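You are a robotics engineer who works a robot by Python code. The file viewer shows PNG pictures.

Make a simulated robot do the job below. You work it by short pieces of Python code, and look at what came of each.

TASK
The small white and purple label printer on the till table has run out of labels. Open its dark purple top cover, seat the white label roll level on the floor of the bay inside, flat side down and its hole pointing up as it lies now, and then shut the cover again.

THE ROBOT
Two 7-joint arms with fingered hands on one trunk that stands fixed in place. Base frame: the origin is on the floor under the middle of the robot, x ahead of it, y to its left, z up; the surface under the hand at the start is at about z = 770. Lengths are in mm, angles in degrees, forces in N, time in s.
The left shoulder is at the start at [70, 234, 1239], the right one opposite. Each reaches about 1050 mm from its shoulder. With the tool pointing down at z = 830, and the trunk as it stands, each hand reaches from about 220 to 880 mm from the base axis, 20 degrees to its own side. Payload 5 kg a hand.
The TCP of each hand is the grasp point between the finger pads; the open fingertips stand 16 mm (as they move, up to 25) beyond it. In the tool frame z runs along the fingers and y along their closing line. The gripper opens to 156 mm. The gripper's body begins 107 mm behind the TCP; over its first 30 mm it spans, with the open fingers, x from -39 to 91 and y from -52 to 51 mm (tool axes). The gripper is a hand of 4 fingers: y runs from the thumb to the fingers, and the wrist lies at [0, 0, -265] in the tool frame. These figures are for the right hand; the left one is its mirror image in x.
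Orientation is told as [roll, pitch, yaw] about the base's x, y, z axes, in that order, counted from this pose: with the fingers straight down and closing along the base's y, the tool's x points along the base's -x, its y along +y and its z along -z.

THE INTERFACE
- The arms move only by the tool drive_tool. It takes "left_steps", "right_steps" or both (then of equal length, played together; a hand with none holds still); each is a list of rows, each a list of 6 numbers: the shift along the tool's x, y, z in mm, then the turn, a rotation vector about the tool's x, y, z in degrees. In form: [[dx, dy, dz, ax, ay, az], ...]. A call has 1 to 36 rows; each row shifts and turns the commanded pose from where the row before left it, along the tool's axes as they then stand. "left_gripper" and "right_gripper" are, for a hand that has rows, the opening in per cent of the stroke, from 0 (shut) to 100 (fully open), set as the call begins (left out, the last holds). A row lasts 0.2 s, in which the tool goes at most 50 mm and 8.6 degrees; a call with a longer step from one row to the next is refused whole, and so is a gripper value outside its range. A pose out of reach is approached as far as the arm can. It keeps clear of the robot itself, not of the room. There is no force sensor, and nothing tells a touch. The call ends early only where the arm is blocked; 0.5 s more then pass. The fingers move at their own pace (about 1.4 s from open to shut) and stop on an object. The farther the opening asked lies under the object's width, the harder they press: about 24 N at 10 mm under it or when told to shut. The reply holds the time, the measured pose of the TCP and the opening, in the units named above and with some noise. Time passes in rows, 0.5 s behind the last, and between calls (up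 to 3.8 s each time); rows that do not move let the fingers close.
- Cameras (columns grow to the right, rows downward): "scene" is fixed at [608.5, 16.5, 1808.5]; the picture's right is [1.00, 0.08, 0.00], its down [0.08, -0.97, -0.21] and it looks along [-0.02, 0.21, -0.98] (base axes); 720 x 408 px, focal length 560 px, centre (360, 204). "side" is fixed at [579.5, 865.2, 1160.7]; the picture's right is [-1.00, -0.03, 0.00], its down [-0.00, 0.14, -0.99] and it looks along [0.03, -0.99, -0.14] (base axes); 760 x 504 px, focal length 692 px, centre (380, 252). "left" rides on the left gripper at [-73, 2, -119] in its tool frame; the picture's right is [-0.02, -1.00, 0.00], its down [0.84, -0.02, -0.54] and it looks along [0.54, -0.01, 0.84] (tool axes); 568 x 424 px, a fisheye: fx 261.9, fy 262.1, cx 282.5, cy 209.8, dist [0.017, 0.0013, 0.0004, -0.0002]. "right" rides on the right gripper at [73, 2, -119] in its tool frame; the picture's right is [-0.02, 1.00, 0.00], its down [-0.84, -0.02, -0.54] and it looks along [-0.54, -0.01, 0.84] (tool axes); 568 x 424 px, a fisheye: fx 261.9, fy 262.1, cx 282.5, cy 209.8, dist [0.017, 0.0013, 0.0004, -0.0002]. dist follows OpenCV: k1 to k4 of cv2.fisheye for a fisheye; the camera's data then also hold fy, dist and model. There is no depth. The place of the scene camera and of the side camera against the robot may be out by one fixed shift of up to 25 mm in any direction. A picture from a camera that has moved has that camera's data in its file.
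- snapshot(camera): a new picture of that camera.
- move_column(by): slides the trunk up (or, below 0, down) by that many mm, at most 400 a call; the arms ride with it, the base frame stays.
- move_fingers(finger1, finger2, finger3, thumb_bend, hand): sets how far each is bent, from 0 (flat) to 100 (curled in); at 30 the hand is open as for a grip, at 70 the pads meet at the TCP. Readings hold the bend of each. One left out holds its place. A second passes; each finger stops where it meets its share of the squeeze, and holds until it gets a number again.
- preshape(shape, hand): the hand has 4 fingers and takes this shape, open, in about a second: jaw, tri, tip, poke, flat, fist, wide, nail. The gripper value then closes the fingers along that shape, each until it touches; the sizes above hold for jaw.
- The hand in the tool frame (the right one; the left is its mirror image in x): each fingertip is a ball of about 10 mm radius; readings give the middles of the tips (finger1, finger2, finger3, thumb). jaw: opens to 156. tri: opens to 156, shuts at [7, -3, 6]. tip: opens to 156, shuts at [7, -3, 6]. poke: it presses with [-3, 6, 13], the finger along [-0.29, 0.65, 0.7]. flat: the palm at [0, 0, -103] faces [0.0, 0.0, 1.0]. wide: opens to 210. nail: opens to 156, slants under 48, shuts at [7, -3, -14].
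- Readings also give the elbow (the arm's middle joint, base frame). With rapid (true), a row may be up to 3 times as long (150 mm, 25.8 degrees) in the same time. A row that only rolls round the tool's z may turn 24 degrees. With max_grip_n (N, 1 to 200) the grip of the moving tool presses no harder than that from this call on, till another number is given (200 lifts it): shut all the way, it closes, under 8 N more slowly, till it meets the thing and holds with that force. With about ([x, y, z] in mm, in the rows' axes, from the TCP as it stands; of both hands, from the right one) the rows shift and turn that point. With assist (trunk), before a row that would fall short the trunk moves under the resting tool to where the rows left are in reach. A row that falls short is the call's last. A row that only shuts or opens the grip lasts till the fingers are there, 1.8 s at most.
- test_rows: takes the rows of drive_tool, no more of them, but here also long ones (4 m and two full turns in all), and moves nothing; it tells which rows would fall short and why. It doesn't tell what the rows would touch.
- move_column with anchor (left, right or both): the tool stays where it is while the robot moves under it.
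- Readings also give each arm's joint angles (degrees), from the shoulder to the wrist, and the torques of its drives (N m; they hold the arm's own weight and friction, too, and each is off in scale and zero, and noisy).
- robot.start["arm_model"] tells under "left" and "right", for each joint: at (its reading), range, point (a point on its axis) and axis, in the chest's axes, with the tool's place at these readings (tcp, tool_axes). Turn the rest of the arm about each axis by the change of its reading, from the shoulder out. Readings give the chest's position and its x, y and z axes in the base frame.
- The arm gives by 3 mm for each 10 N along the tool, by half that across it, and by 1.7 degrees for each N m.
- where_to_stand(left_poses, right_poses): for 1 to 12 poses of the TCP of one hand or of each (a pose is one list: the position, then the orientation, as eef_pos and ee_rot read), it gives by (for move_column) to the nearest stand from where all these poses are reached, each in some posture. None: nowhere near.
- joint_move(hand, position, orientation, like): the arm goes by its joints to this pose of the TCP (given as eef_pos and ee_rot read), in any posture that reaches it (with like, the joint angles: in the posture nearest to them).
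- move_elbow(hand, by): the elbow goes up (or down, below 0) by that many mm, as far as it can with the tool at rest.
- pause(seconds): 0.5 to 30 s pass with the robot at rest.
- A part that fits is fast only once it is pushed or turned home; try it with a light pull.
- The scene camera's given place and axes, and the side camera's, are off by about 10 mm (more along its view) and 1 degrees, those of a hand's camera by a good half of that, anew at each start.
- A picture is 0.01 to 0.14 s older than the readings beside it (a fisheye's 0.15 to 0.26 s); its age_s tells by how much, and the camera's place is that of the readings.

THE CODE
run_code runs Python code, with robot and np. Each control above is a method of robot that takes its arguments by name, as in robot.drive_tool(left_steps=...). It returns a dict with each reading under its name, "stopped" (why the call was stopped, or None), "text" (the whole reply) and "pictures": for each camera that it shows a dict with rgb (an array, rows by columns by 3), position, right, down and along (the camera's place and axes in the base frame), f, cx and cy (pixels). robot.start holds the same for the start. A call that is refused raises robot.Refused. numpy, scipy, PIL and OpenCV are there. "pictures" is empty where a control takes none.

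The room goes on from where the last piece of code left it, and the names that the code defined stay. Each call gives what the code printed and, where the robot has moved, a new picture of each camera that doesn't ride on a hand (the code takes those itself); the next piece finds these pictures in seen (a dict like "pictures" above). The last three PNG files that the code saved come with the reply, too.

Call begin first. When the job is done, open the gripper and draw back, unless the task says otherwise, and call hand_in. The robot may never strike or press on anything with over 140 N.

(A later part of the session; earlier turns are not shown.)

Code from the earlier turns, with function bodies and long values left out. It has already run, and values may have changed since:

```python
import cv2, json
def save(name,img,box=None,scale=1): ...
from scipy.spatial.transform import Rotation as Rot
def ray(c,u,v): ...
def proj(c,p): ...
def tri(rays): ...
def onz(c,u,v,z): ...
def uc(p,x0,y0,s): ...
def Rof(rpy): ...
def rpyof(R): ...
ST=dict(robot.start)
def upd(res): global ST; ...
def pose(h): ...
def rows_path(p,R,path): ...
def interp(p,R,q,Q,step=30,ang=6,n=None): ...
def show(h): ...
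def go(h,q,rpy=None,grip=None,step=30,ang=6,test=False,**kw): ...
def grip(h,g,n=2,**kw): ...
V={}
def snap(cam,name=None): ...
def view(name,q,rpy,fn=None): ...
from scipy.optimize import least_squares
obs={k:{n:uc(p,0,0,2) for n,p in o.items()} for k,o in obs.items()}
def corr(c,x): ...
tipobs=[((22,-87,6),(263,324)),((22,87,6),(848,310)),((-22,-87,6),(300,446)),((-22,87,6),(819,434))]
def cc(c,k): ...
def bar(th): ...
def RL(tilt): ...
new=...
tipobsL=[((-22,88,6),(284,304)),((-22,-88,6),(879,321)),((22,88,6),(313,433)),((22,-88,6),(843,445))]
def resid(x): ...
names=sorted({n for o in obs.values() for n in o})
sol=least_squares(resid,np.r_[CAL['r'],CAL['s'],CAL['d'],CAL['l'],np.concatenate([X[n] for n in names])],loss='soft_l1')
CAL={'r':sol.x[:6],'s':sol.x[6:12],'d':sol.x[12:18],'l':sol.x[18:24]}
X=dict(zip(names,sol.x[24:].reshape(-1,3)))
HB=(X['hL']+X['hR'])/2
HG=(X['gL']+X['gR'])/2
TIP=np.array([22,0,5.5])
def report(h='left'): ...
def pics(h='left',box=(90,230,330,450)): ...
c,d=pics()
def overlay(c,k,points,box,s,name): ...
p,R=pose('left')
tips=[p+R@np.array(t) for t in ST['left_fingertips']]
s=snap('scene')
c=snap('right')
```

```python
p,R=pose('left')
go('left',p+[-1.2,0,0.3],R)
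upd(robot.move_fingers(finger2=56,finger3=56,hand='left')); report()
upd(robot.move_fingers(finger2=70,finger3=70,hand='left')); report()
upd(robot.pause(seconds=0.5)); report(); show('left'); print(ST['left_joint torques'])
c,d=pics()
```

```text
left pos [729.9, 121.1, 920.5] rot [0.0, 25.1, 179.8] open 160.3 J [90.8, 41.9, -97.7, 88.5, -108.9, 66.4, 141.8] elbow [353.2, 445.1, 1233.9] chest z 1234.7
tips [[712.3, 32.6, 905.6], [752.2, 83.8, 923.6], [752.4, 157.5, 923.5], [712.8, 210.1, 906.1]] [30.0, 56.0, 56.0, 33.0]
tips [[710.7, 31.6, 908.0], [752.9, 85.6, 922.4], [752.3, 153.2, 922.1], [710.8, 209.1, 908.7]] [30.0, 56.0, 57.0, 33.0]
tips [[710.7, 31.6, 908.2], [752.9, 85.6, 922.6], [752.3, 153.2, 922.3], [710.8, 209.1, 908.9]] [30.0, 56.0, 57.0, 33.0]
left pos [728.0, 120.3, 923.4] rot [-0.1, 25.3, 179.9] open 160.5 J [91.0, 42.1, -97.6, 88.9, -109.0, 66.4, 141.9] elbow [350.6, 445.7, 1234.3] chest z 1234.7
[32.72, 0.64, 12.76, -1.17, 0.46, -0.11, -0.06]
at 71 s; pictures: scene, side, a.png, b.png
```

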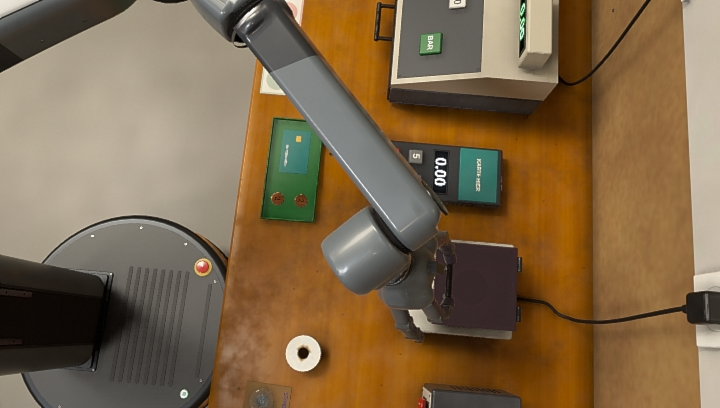

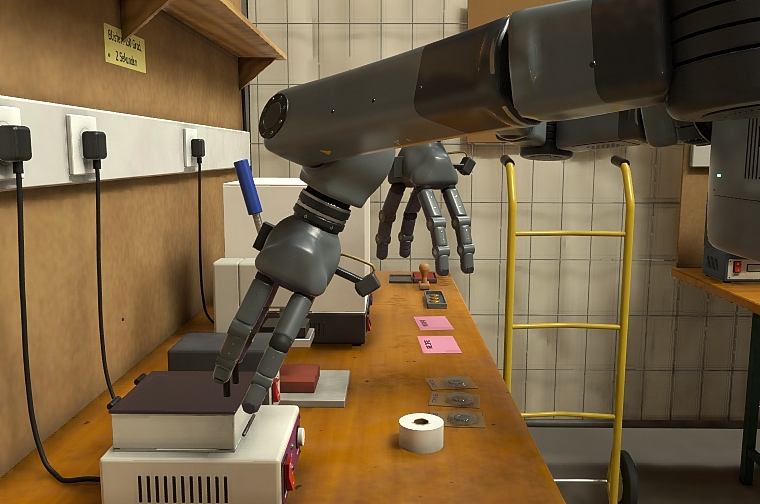

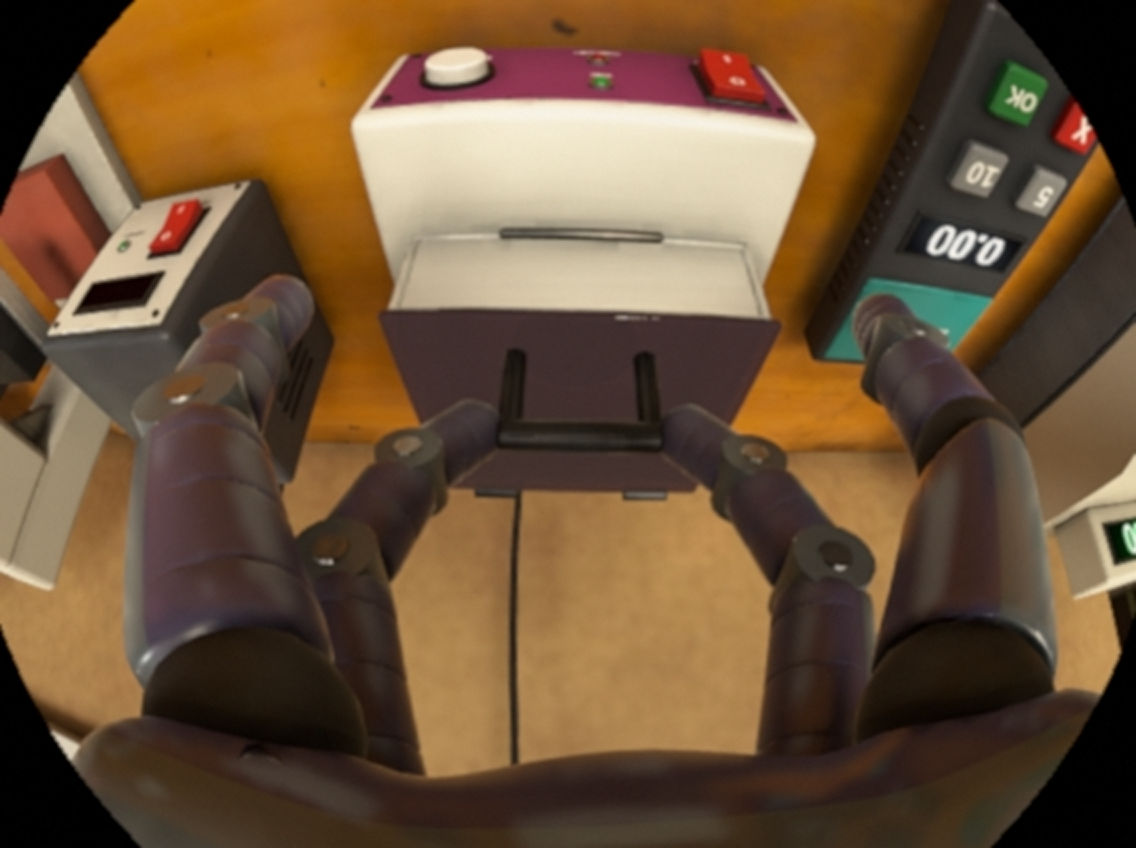

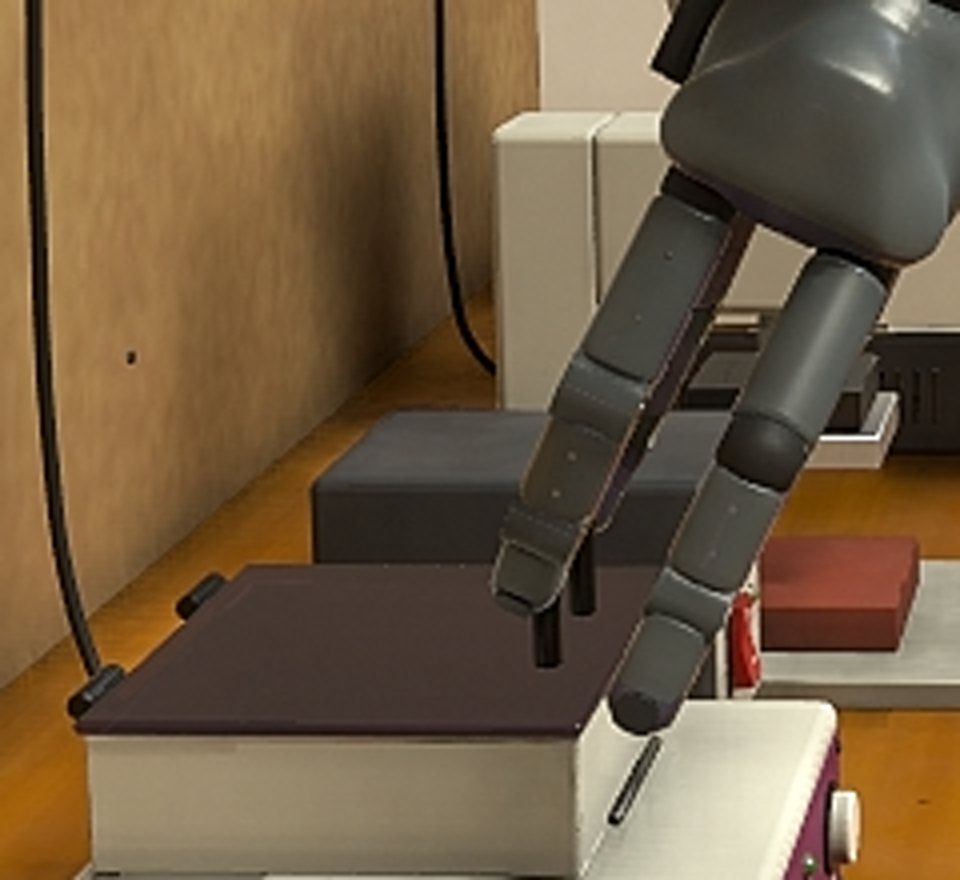

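```python
pm,Rm=pose('left')
TIPG=Rm.T@(HB-pm); print(TIPG)
CMD=[np.array([729.6,121.1,920.6]),Rm.copy()]
TILT=25
def tgt(th,tilt):
    R=Rot.from_euler('y',-(tilt-25),degrees=True).as_matrix()@Rm
    return bar(th)-R@TIPG,R
def arc(th0,th1,t0=25,t1=25,d=3,test=False):
    n=int(np.ceil(abs(th1-th0)/d))
    path=[tgt(th0+(th1-th0)*i/n,t0+(t1-t0)*i/n) for i in range(0,n+1)]
    rows=rows_path(CMD[0],CMD[1],path)
    if test: print(robot.test_rows(left_steps=rows)['text']); return
    res=upd(robot.drive_tool(left_steps=rows)); CMD[0],CMD[1]=path[-1]
    upd(robot.pause(seconds=0.5))
    show('left'); print('err',pose('left')[0]-CMD[0],'tips',ST['left_fingertips'],'tq',ST['left_joint torques'])
arc(0,20)
c,d=pics()
```

```text
[23.1 -0.4  8.6]
left pos [746.2, 119.9, 962.6] rot [-0.1, 25.0, 179.9] open 160.5 J [92.9, 40.8, -95.3, 85.6, -106.1, 69.5, 138.5] elbow [354.8, 436.6, 1245.2] chest z 1234.7
err [-0.7 -0.3  0.5] tips [[-22.0, 88.7, 6.3], [21.7, 33.6, 12.0], [22.0, -32.9, 11.9], [-21.9, -88.8, 5.8]] tq [37.48, -0.57, 14.53, -0.94, 0.8, -0.39, -0.11]
at 74 s; pictures: scene, side, a.png, b.png
```

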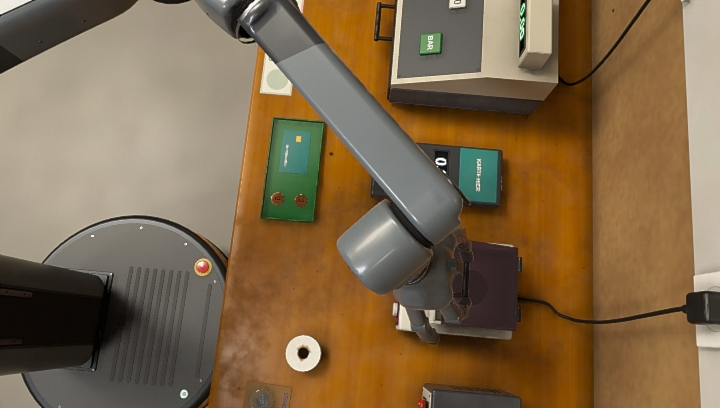

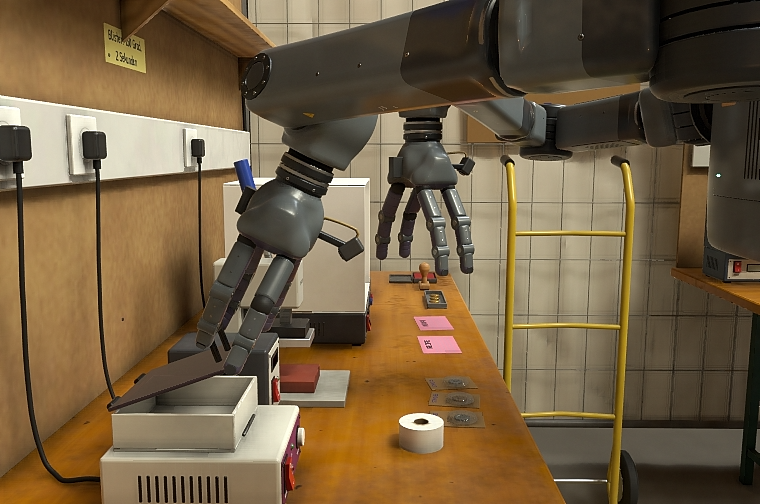

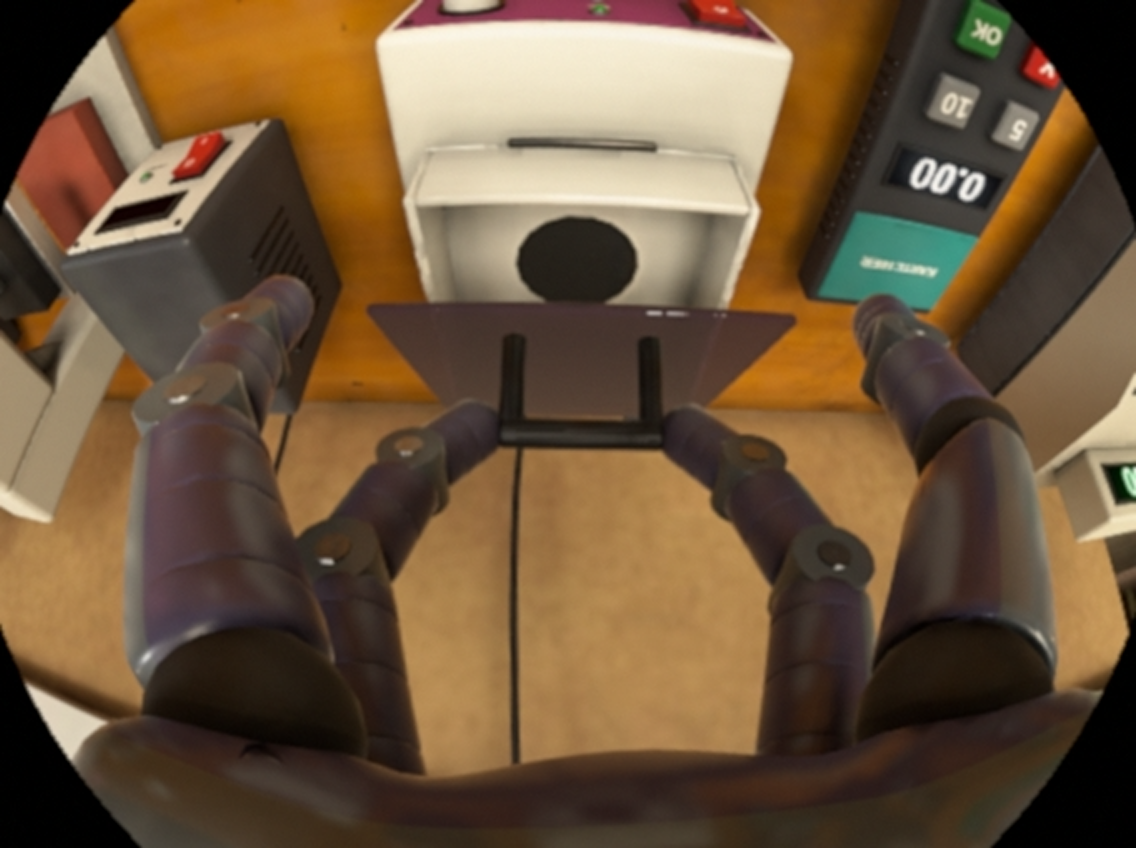

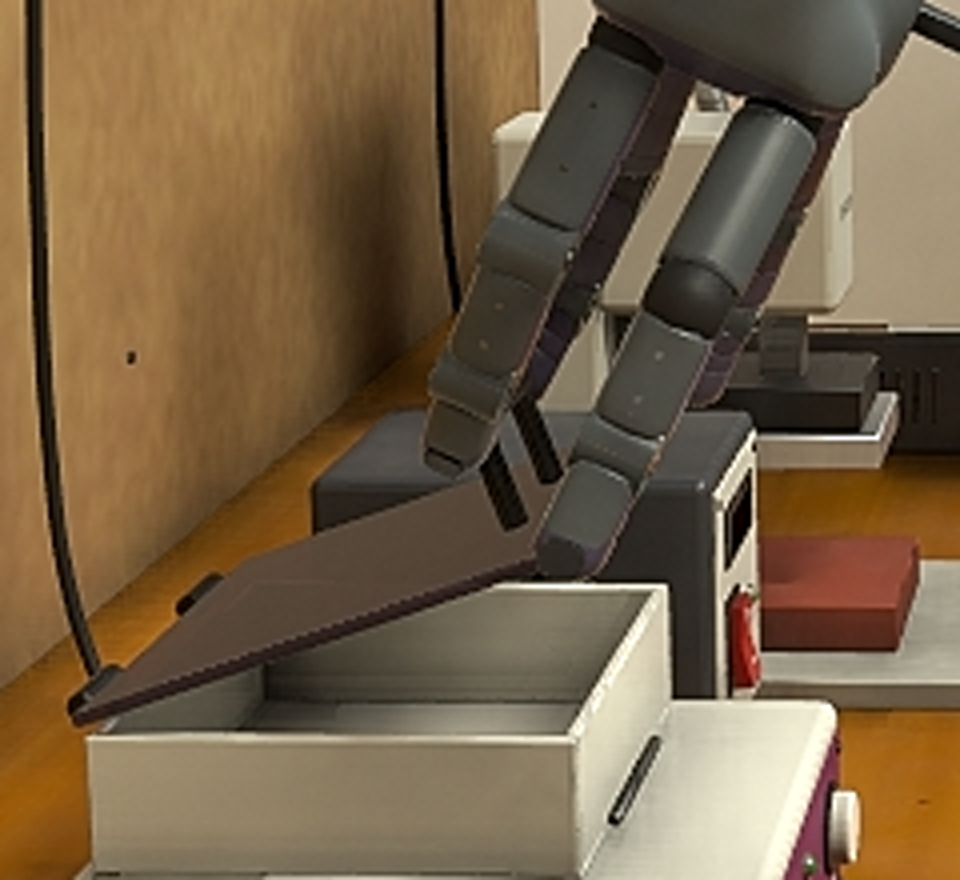

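```python
arc(20,55,25,21)
c=snap('left'); save('c.png',c['rgb'],None,2)
e=pose('left')[0]-CMD[0]
if np.linalg.norm(e)<3 and abs(ST['left_fingertips'][1][1])>30:
    arc(55,85,21,21)
c,d=pics(box=(50,220,290,450))
```

```text
left pos [806.8, 120.3, 1008.3] rot [0.2, 21.1, 179.8] open 160.5 J [93.9, 32.1, -91.7, 67.3, -99.4, 74.3, 126.5] elbow [385.3, 391.2, 1256.0] chest z 1234.7
err [-0.1  0.4  0.3] tips [[-22.0, 88.7, 6.3], [21.7, 32.6, 12.6], [22.0, -32.9, 11.9], [-21.9, -88.8, 5.8]] tq [40.53, 0.48, 13.43, -0.23, 1.08, -0.3, -0.12]
left pos [870.5, 118.9, 1012.7] rot [0.2, 21.2, 179.8] open 160.5 J [92.7, 21.8, -90.1, 47.3, -97.9, 73.2, 116.5] elbow [409.5, 331.7, 1251.8] chest z 1234.7
err [-0.4 -0.7  0.3] tips [[-22.0, 88.7, 6.3], [22.0, 31.6, 11.3], [22.0, -32.9, 11.9], [-21.9, -88.8, 5.8]] tq [44.0, 0.31, 11.06, 0.25, 1.31, -0.35, -0.12]
at 80 s; pictures: scene, side, c.png, a.png, b.png
```

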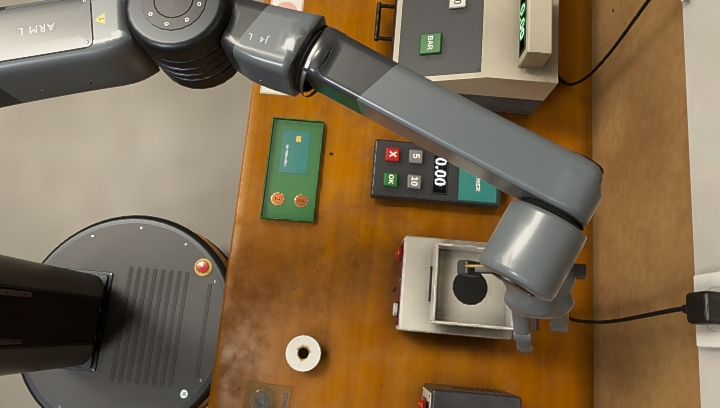

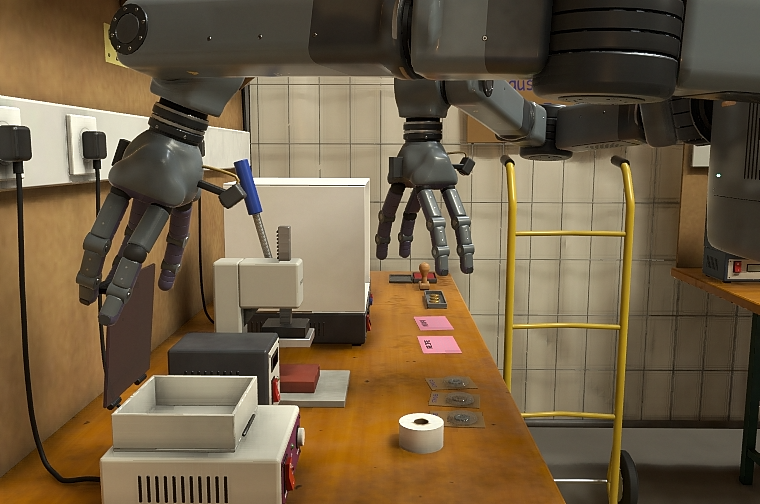

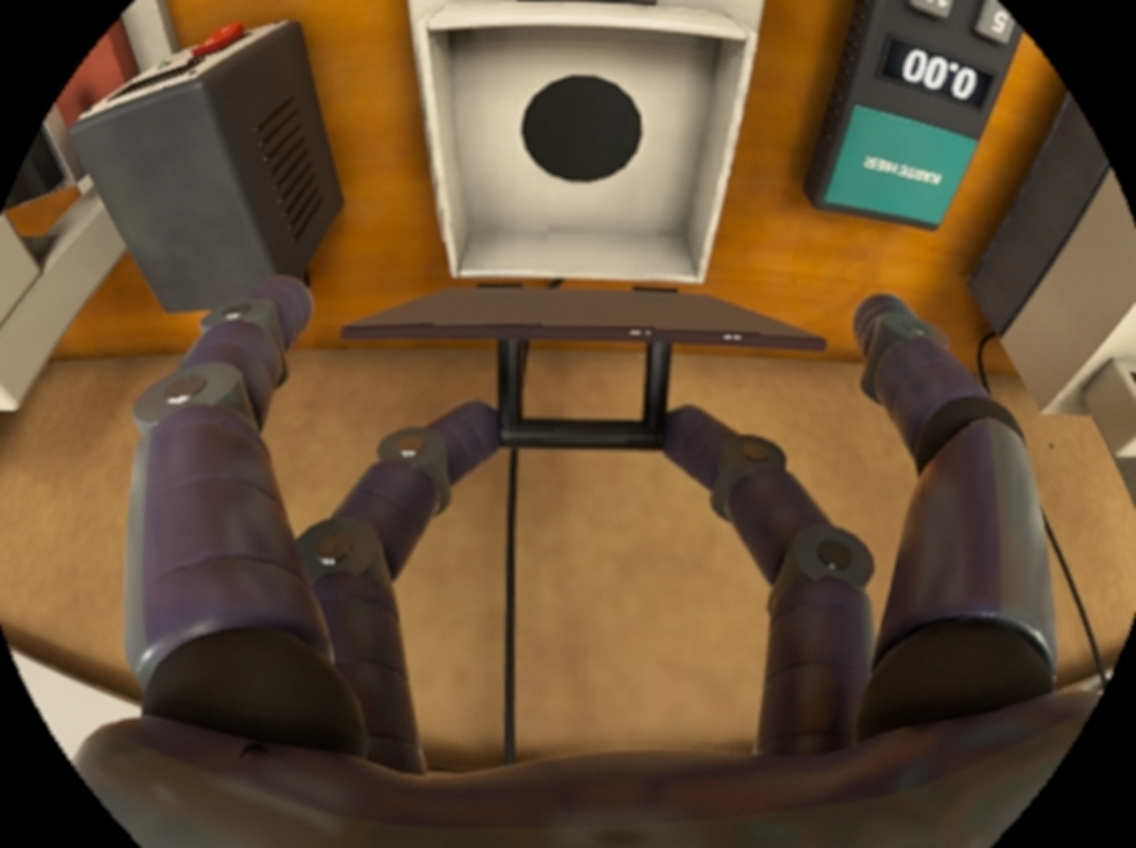

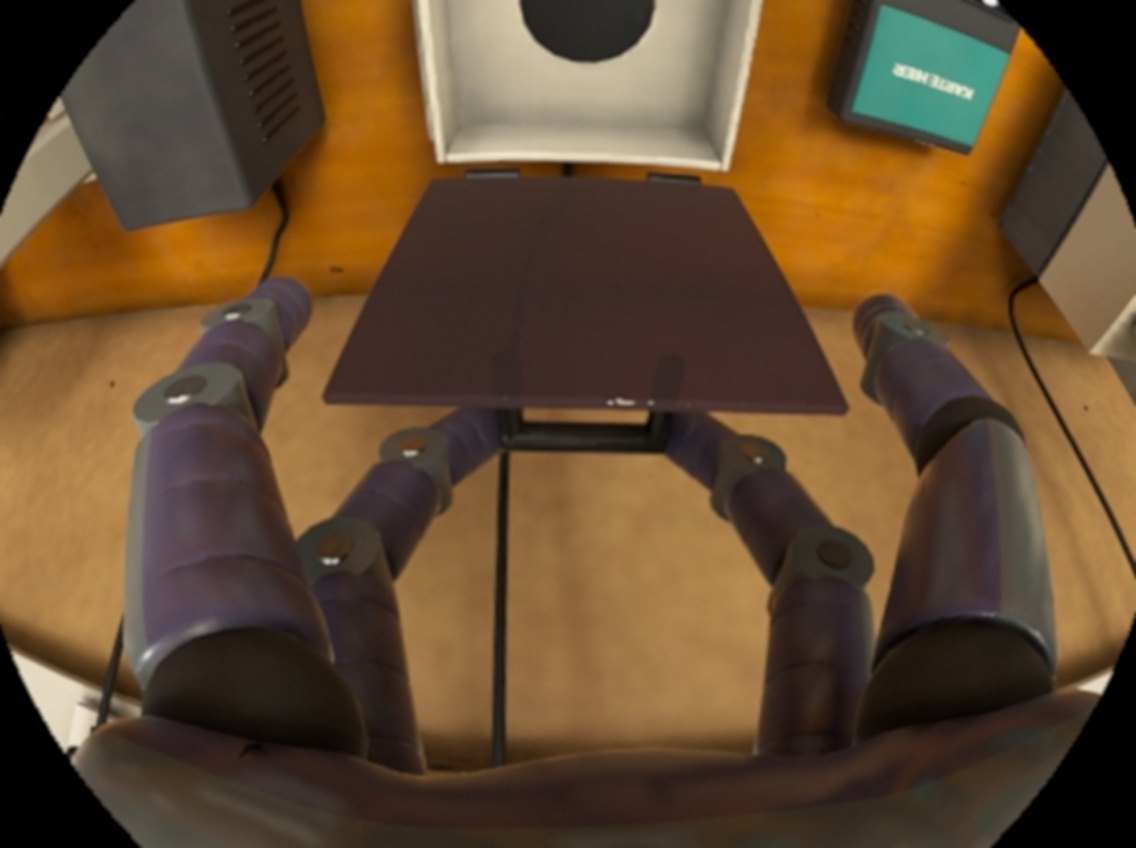

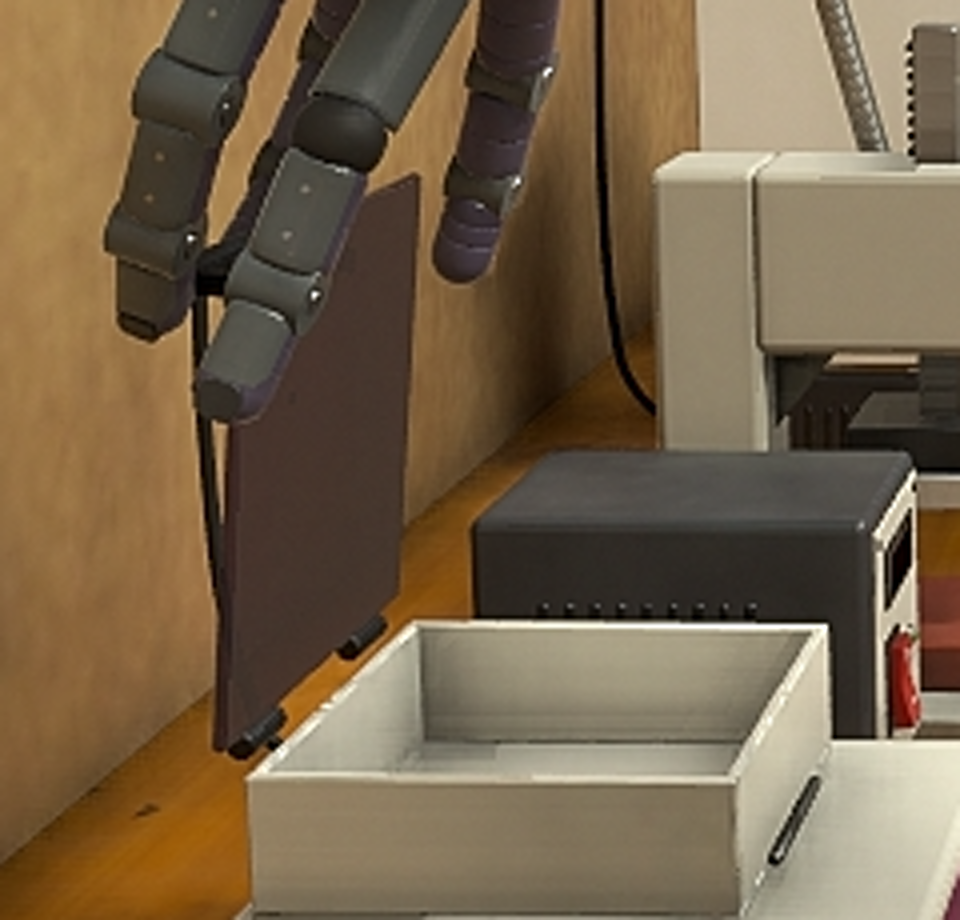

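```python
V['l3']=c
TH=85;TL=21
for th,tl in [(90,21),(94,21.5),(97,22),(100,22.5)]:
    arc(TH,th,TL,tl,d=1.5); TH,TL=th,tl
    e=pose('left')[0]-CMD[0]
    if np.linalg.norm(e)>1.6: break
print(TH,TL)
c,d=pics(box=(30,220,270,450))
```

```text
left pos [881.0, 120.2, 1008.7] rot [0.2, 21.1, 179.8] open 160.5 J [92.3, 19.6, -89.8, 43.1, -97.6, 72.8, 114.3] elbow [410.6, 321.1, 1250.0] chest z 1234.7
err [-0.4  0.7 -1.2] tips [[-22.0, 88.7, 6.3], [22.0, 31.6, 11.3], [22.0, -32.9, 11.9], [-21.9, -88.8, 5.8]] tq [45.47, 1.33, 10.43, -0.15, 1.14, -0.45, -0.13]
left pos [888.4, 120.4, 1007.1] rot [-0.1, 21.5, 179.8] open 160.5 J [92.0, 18.3, -89.7, 40.5, -97.7, 72.1, 113.2] elbow [415.6, 314.6, 1247.4] chest z 1234.7
err [-1.2  0.9  0.2] tips [[-22.0, 88.7, 6.3], [22.0, 31.6, 11.3], [22.0, -32.9, 11.9], [-21.9, -88.8, 5.8]] tq [44.92, -0.69, 10.49, 0.24, 1.46, -0.41, -0.11]
left pos [894.6, 119.4, 1003.9] rot [0.1, 21.9, 179.9] open 160.5 J [91.7, 17.3, -89.7, 38.8, -97.8, 71.4, 112.6] elbow [413.8, 307.4, 1246.9] chest z 1234.7
err [-1.1 -0.1 -0.4] tips [[-22.0, 88.7, 6.3], [22.0, 31.6, 11.3], [22.0, -32.9, 11.9], [-21.9, -88.8, 5.8]] tq [43.79, 0.01, 9.79, 1.43, 1.49, -0.56, -0.08]
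left pos [901.2, 119.9, 1000.0] rot [-0.1, 22.5, 179.8] open 160.5 J [91.4, 16.2, -89.6, 36.8, -97.9, 70.6, 111.7] elbow [414.8, 301.6, 1240.8] chest z 1234.7
err [-0.4  0.5 -1.4] tips [[-22.0, 88.7, 6.3], [22.0, 31.6, 11.3], [22.0, -32.9, 11.9], [-21.9, -88.8, 5.8]] tq [45.05, 0.62, 9.17, 0.94, 1.34, -0.33, -0.1]
100 22.5
at 86 s; pictures: scene, side, a.png, b.png
```

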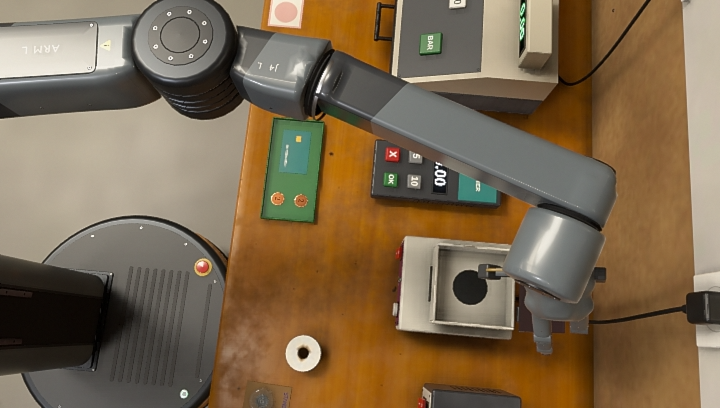

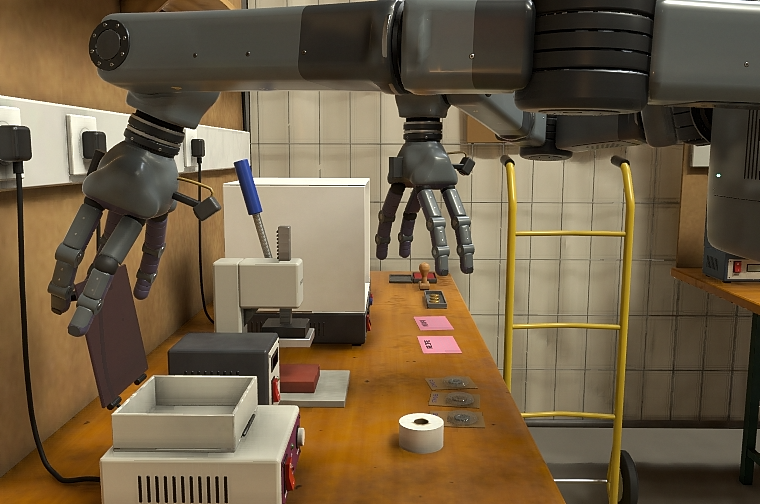

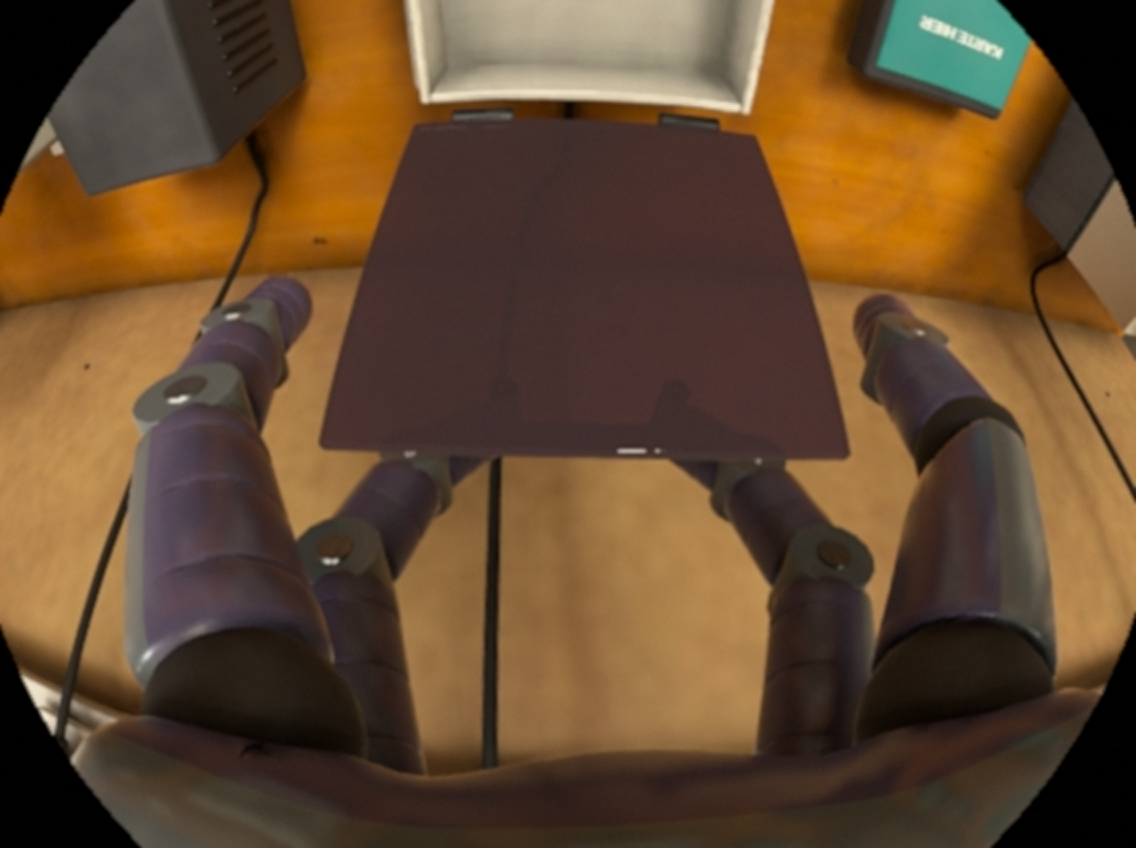

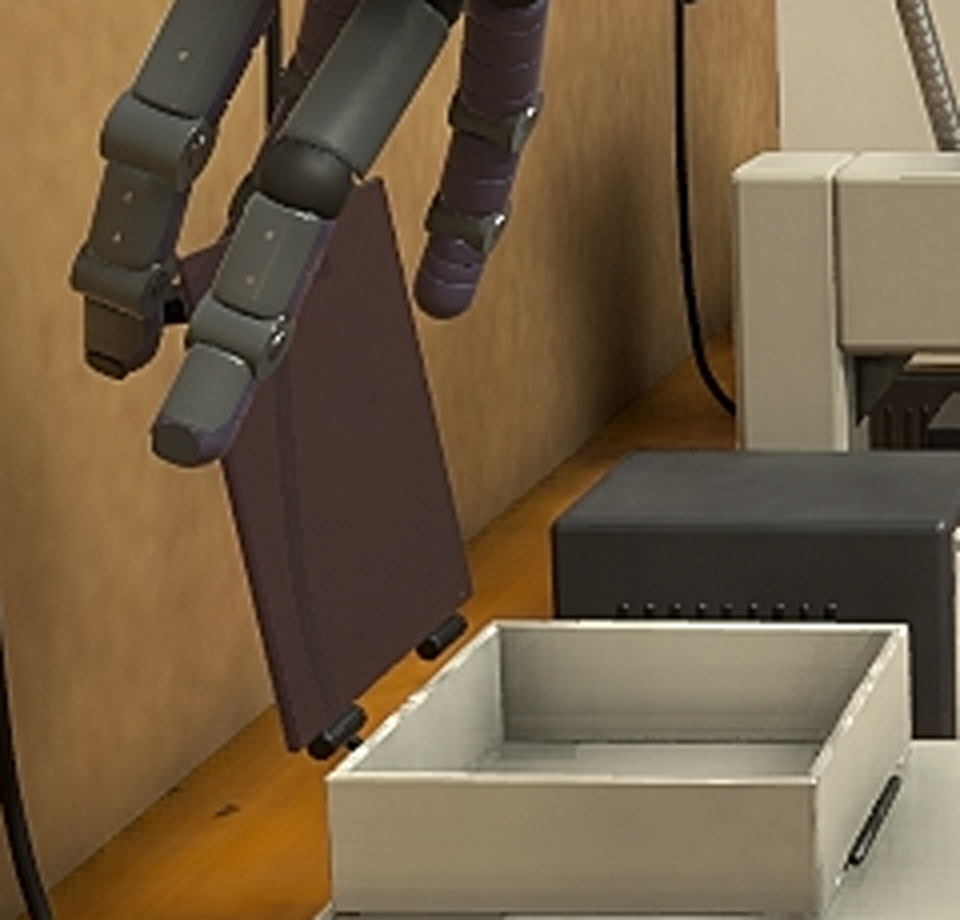

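```python
V['l4']=c;V['d7']=d
upd(robot.move_fingers(finger2=54,finger3=54,hand='left')); report()
upd(robot.move_fingers(finger2=51,finger3=51,hand='left')); report()
upd(robot.pause(seconds=1.5)); show('left')
c,d=pics(box=(30,220,270,450))
```

```text
tips [[883.1, 31.1, 985.6], [923.8, 77.6, 1001.6], [923.6, 161.1, 1001.8], [883.7, 206.9, 985.7]] [30.0, 53.0, 53.0, 33.0]
tips [[883.1, 31.2, 985.6], [924.0, 73.5, 1002.5], [923.7, 166.5, 1002.2], [883.7, 207.0, 985.7]] [30.0, 51.0, 51.0, 33.0]
left pos [901.3, 119.8, 1000.0] rot [-0.1, 22.5, 179.8] open 160.4 J [91.4, 16.2, -89.6, 36.8, -97.9, 70.6, 111.7] elbow [414.8, 301.6, 1240.8] chest z 1234.7
at 90 s; pictures: scene, side, a.png, b.png
```

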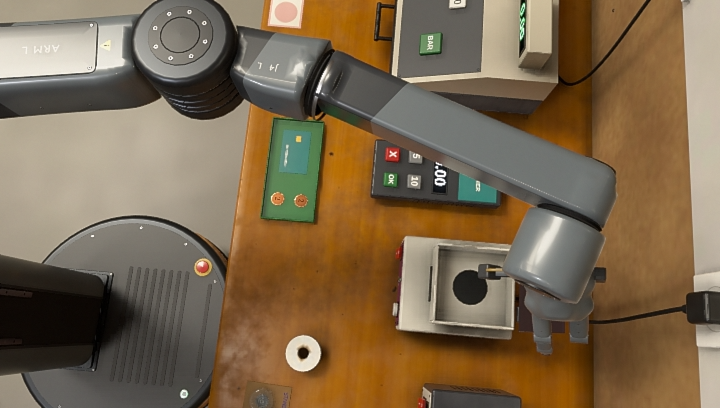

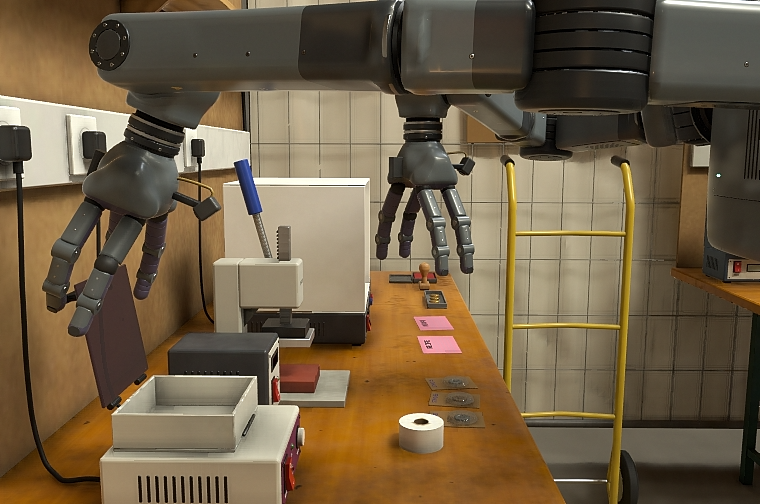

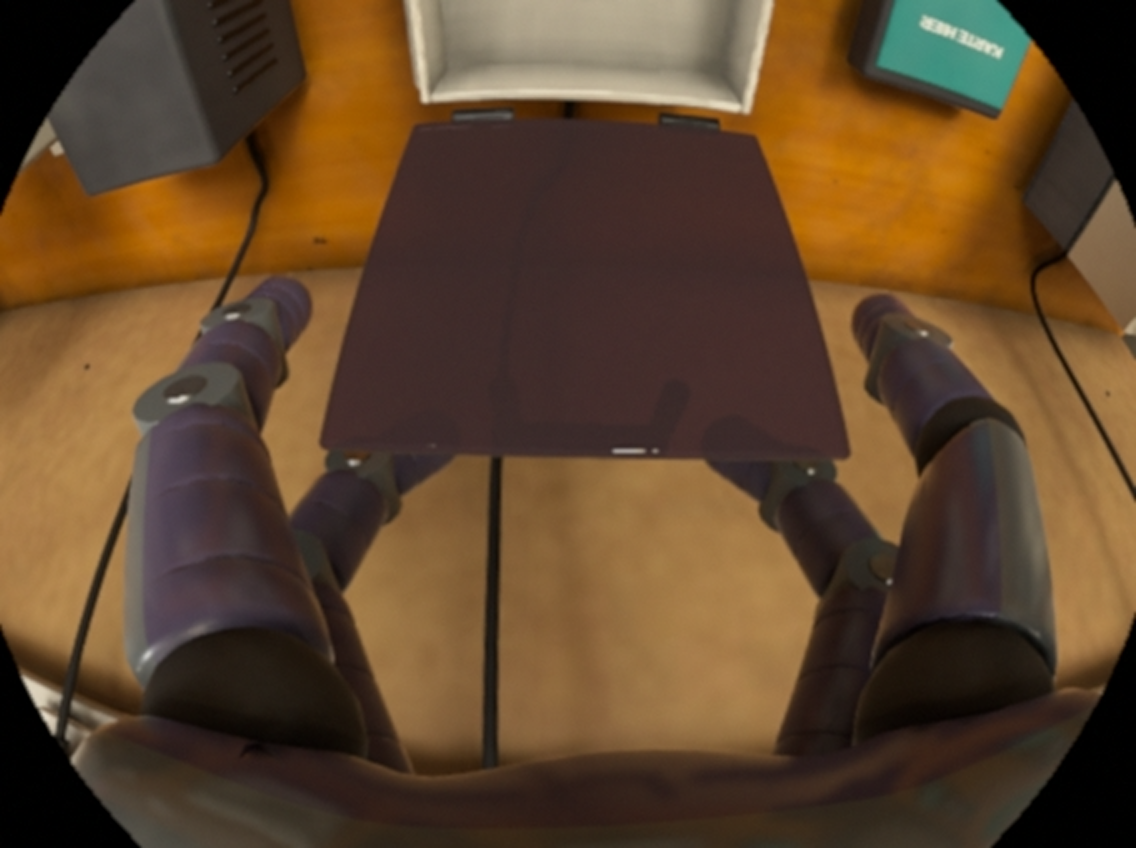

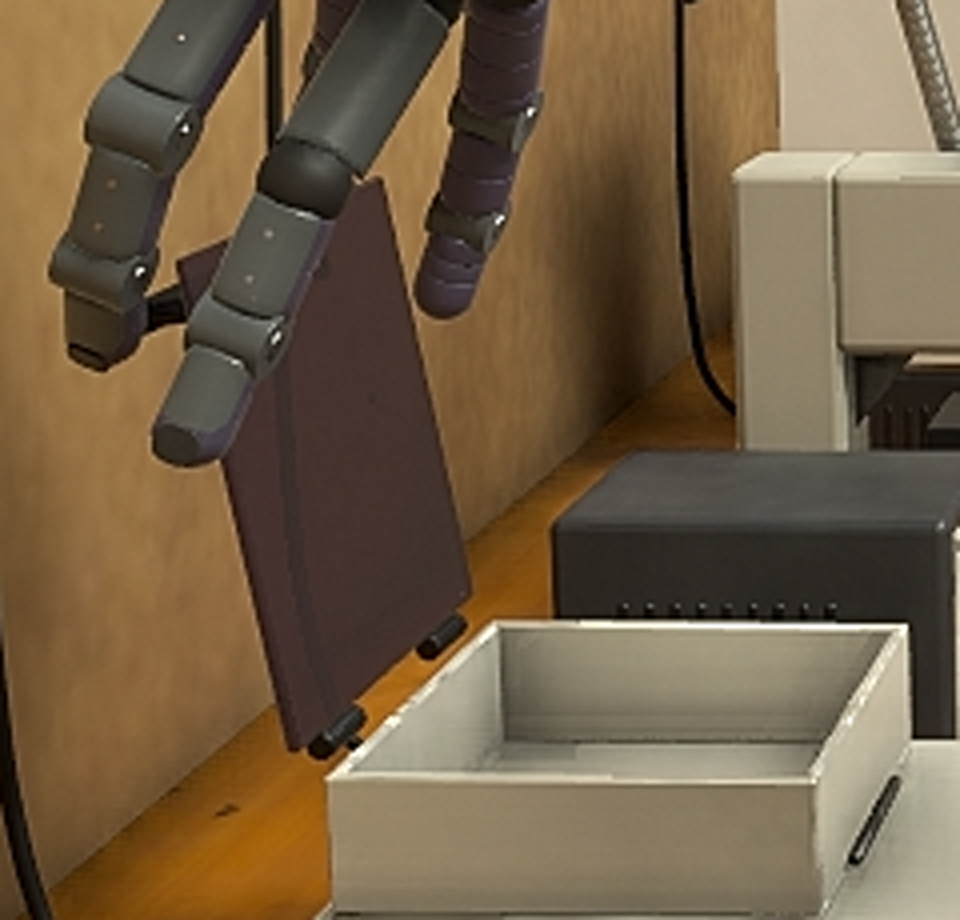

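```python
REL=(CMD[0].copy(),CMD[1].copy()); RELM=pose('left')
p,R=pose('left')
go('left',p-R[:,2]*65,R,step=12)
go('left',[800,121,1070],RL(15))
go('left',[770,121,1010],RL(5)); upd(robot.pause(seconds=0.5))
c=snap('left','l5'); save('a.png',c['rgb'],None,2)
go('left',[700,200,1020],Rof([0,0,160])); upd(robot.pause(seconds=0.5))
c=snap('left','l6'); save('b.png',c['rgb'],None,2)
go('left',[540,400,1100],Rof([0,0,160])); upd(robot.pause(seconds=0.5))
s=snap('scene','s8'); d=snap('side','d8')
save('c.png',s['rgb'],(380,220,570,350),6)
```

```text
left pos [875.7, 117.8, 1061.8] rot [0.1, 22.5, 179.8] open 160.4 J [96.0, 20.9, -89.0, 45.7, -97.7, 75.7, 115.5] elbow [409.3, 327.5, 1272.7] chest z 1234.7
left pos [800.2, 123.6, 1069.1] rot [0.1, 15.5, 180.0] open 160.4 J [98.3, 28.7, -90.4, 60.2, -93.4, 83.6, 121.7] elbow [391.9, 376.4, 1281.8] chest z 1235.6
left pos [769.2, 119.7, 1010.8] rot [-0.4, 4.6, 179.9] open 160.4 J [94.1, 26.3, -91.3, 56.2, -89.9, 88.6, 119.8] elbow [399.0, 361.7, 1260.3] chest z 1235.1
left pos [700.1, 202.6, 1019.5] rot [0.3, 0.4, 160.0] open 160.4 J [94.3, 42.2, -90.3, 72.2, -87.5, 93.1, 100.1] elbow [351.3, 446.2, 1256.3] chest z 1235.6
left pos [539.7, 397.1, 1098.8] rot [0.0, 0.1, 160.2] open 160.4 J [101.5, 78.8, -86.4, 98.4, -85.5, 104.3, 90.4] elbow [168.0, 571.3, 1260.0] chest z 1235.4
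at 98 s; pictures: scene, side, a.png, b.png, c.png
```

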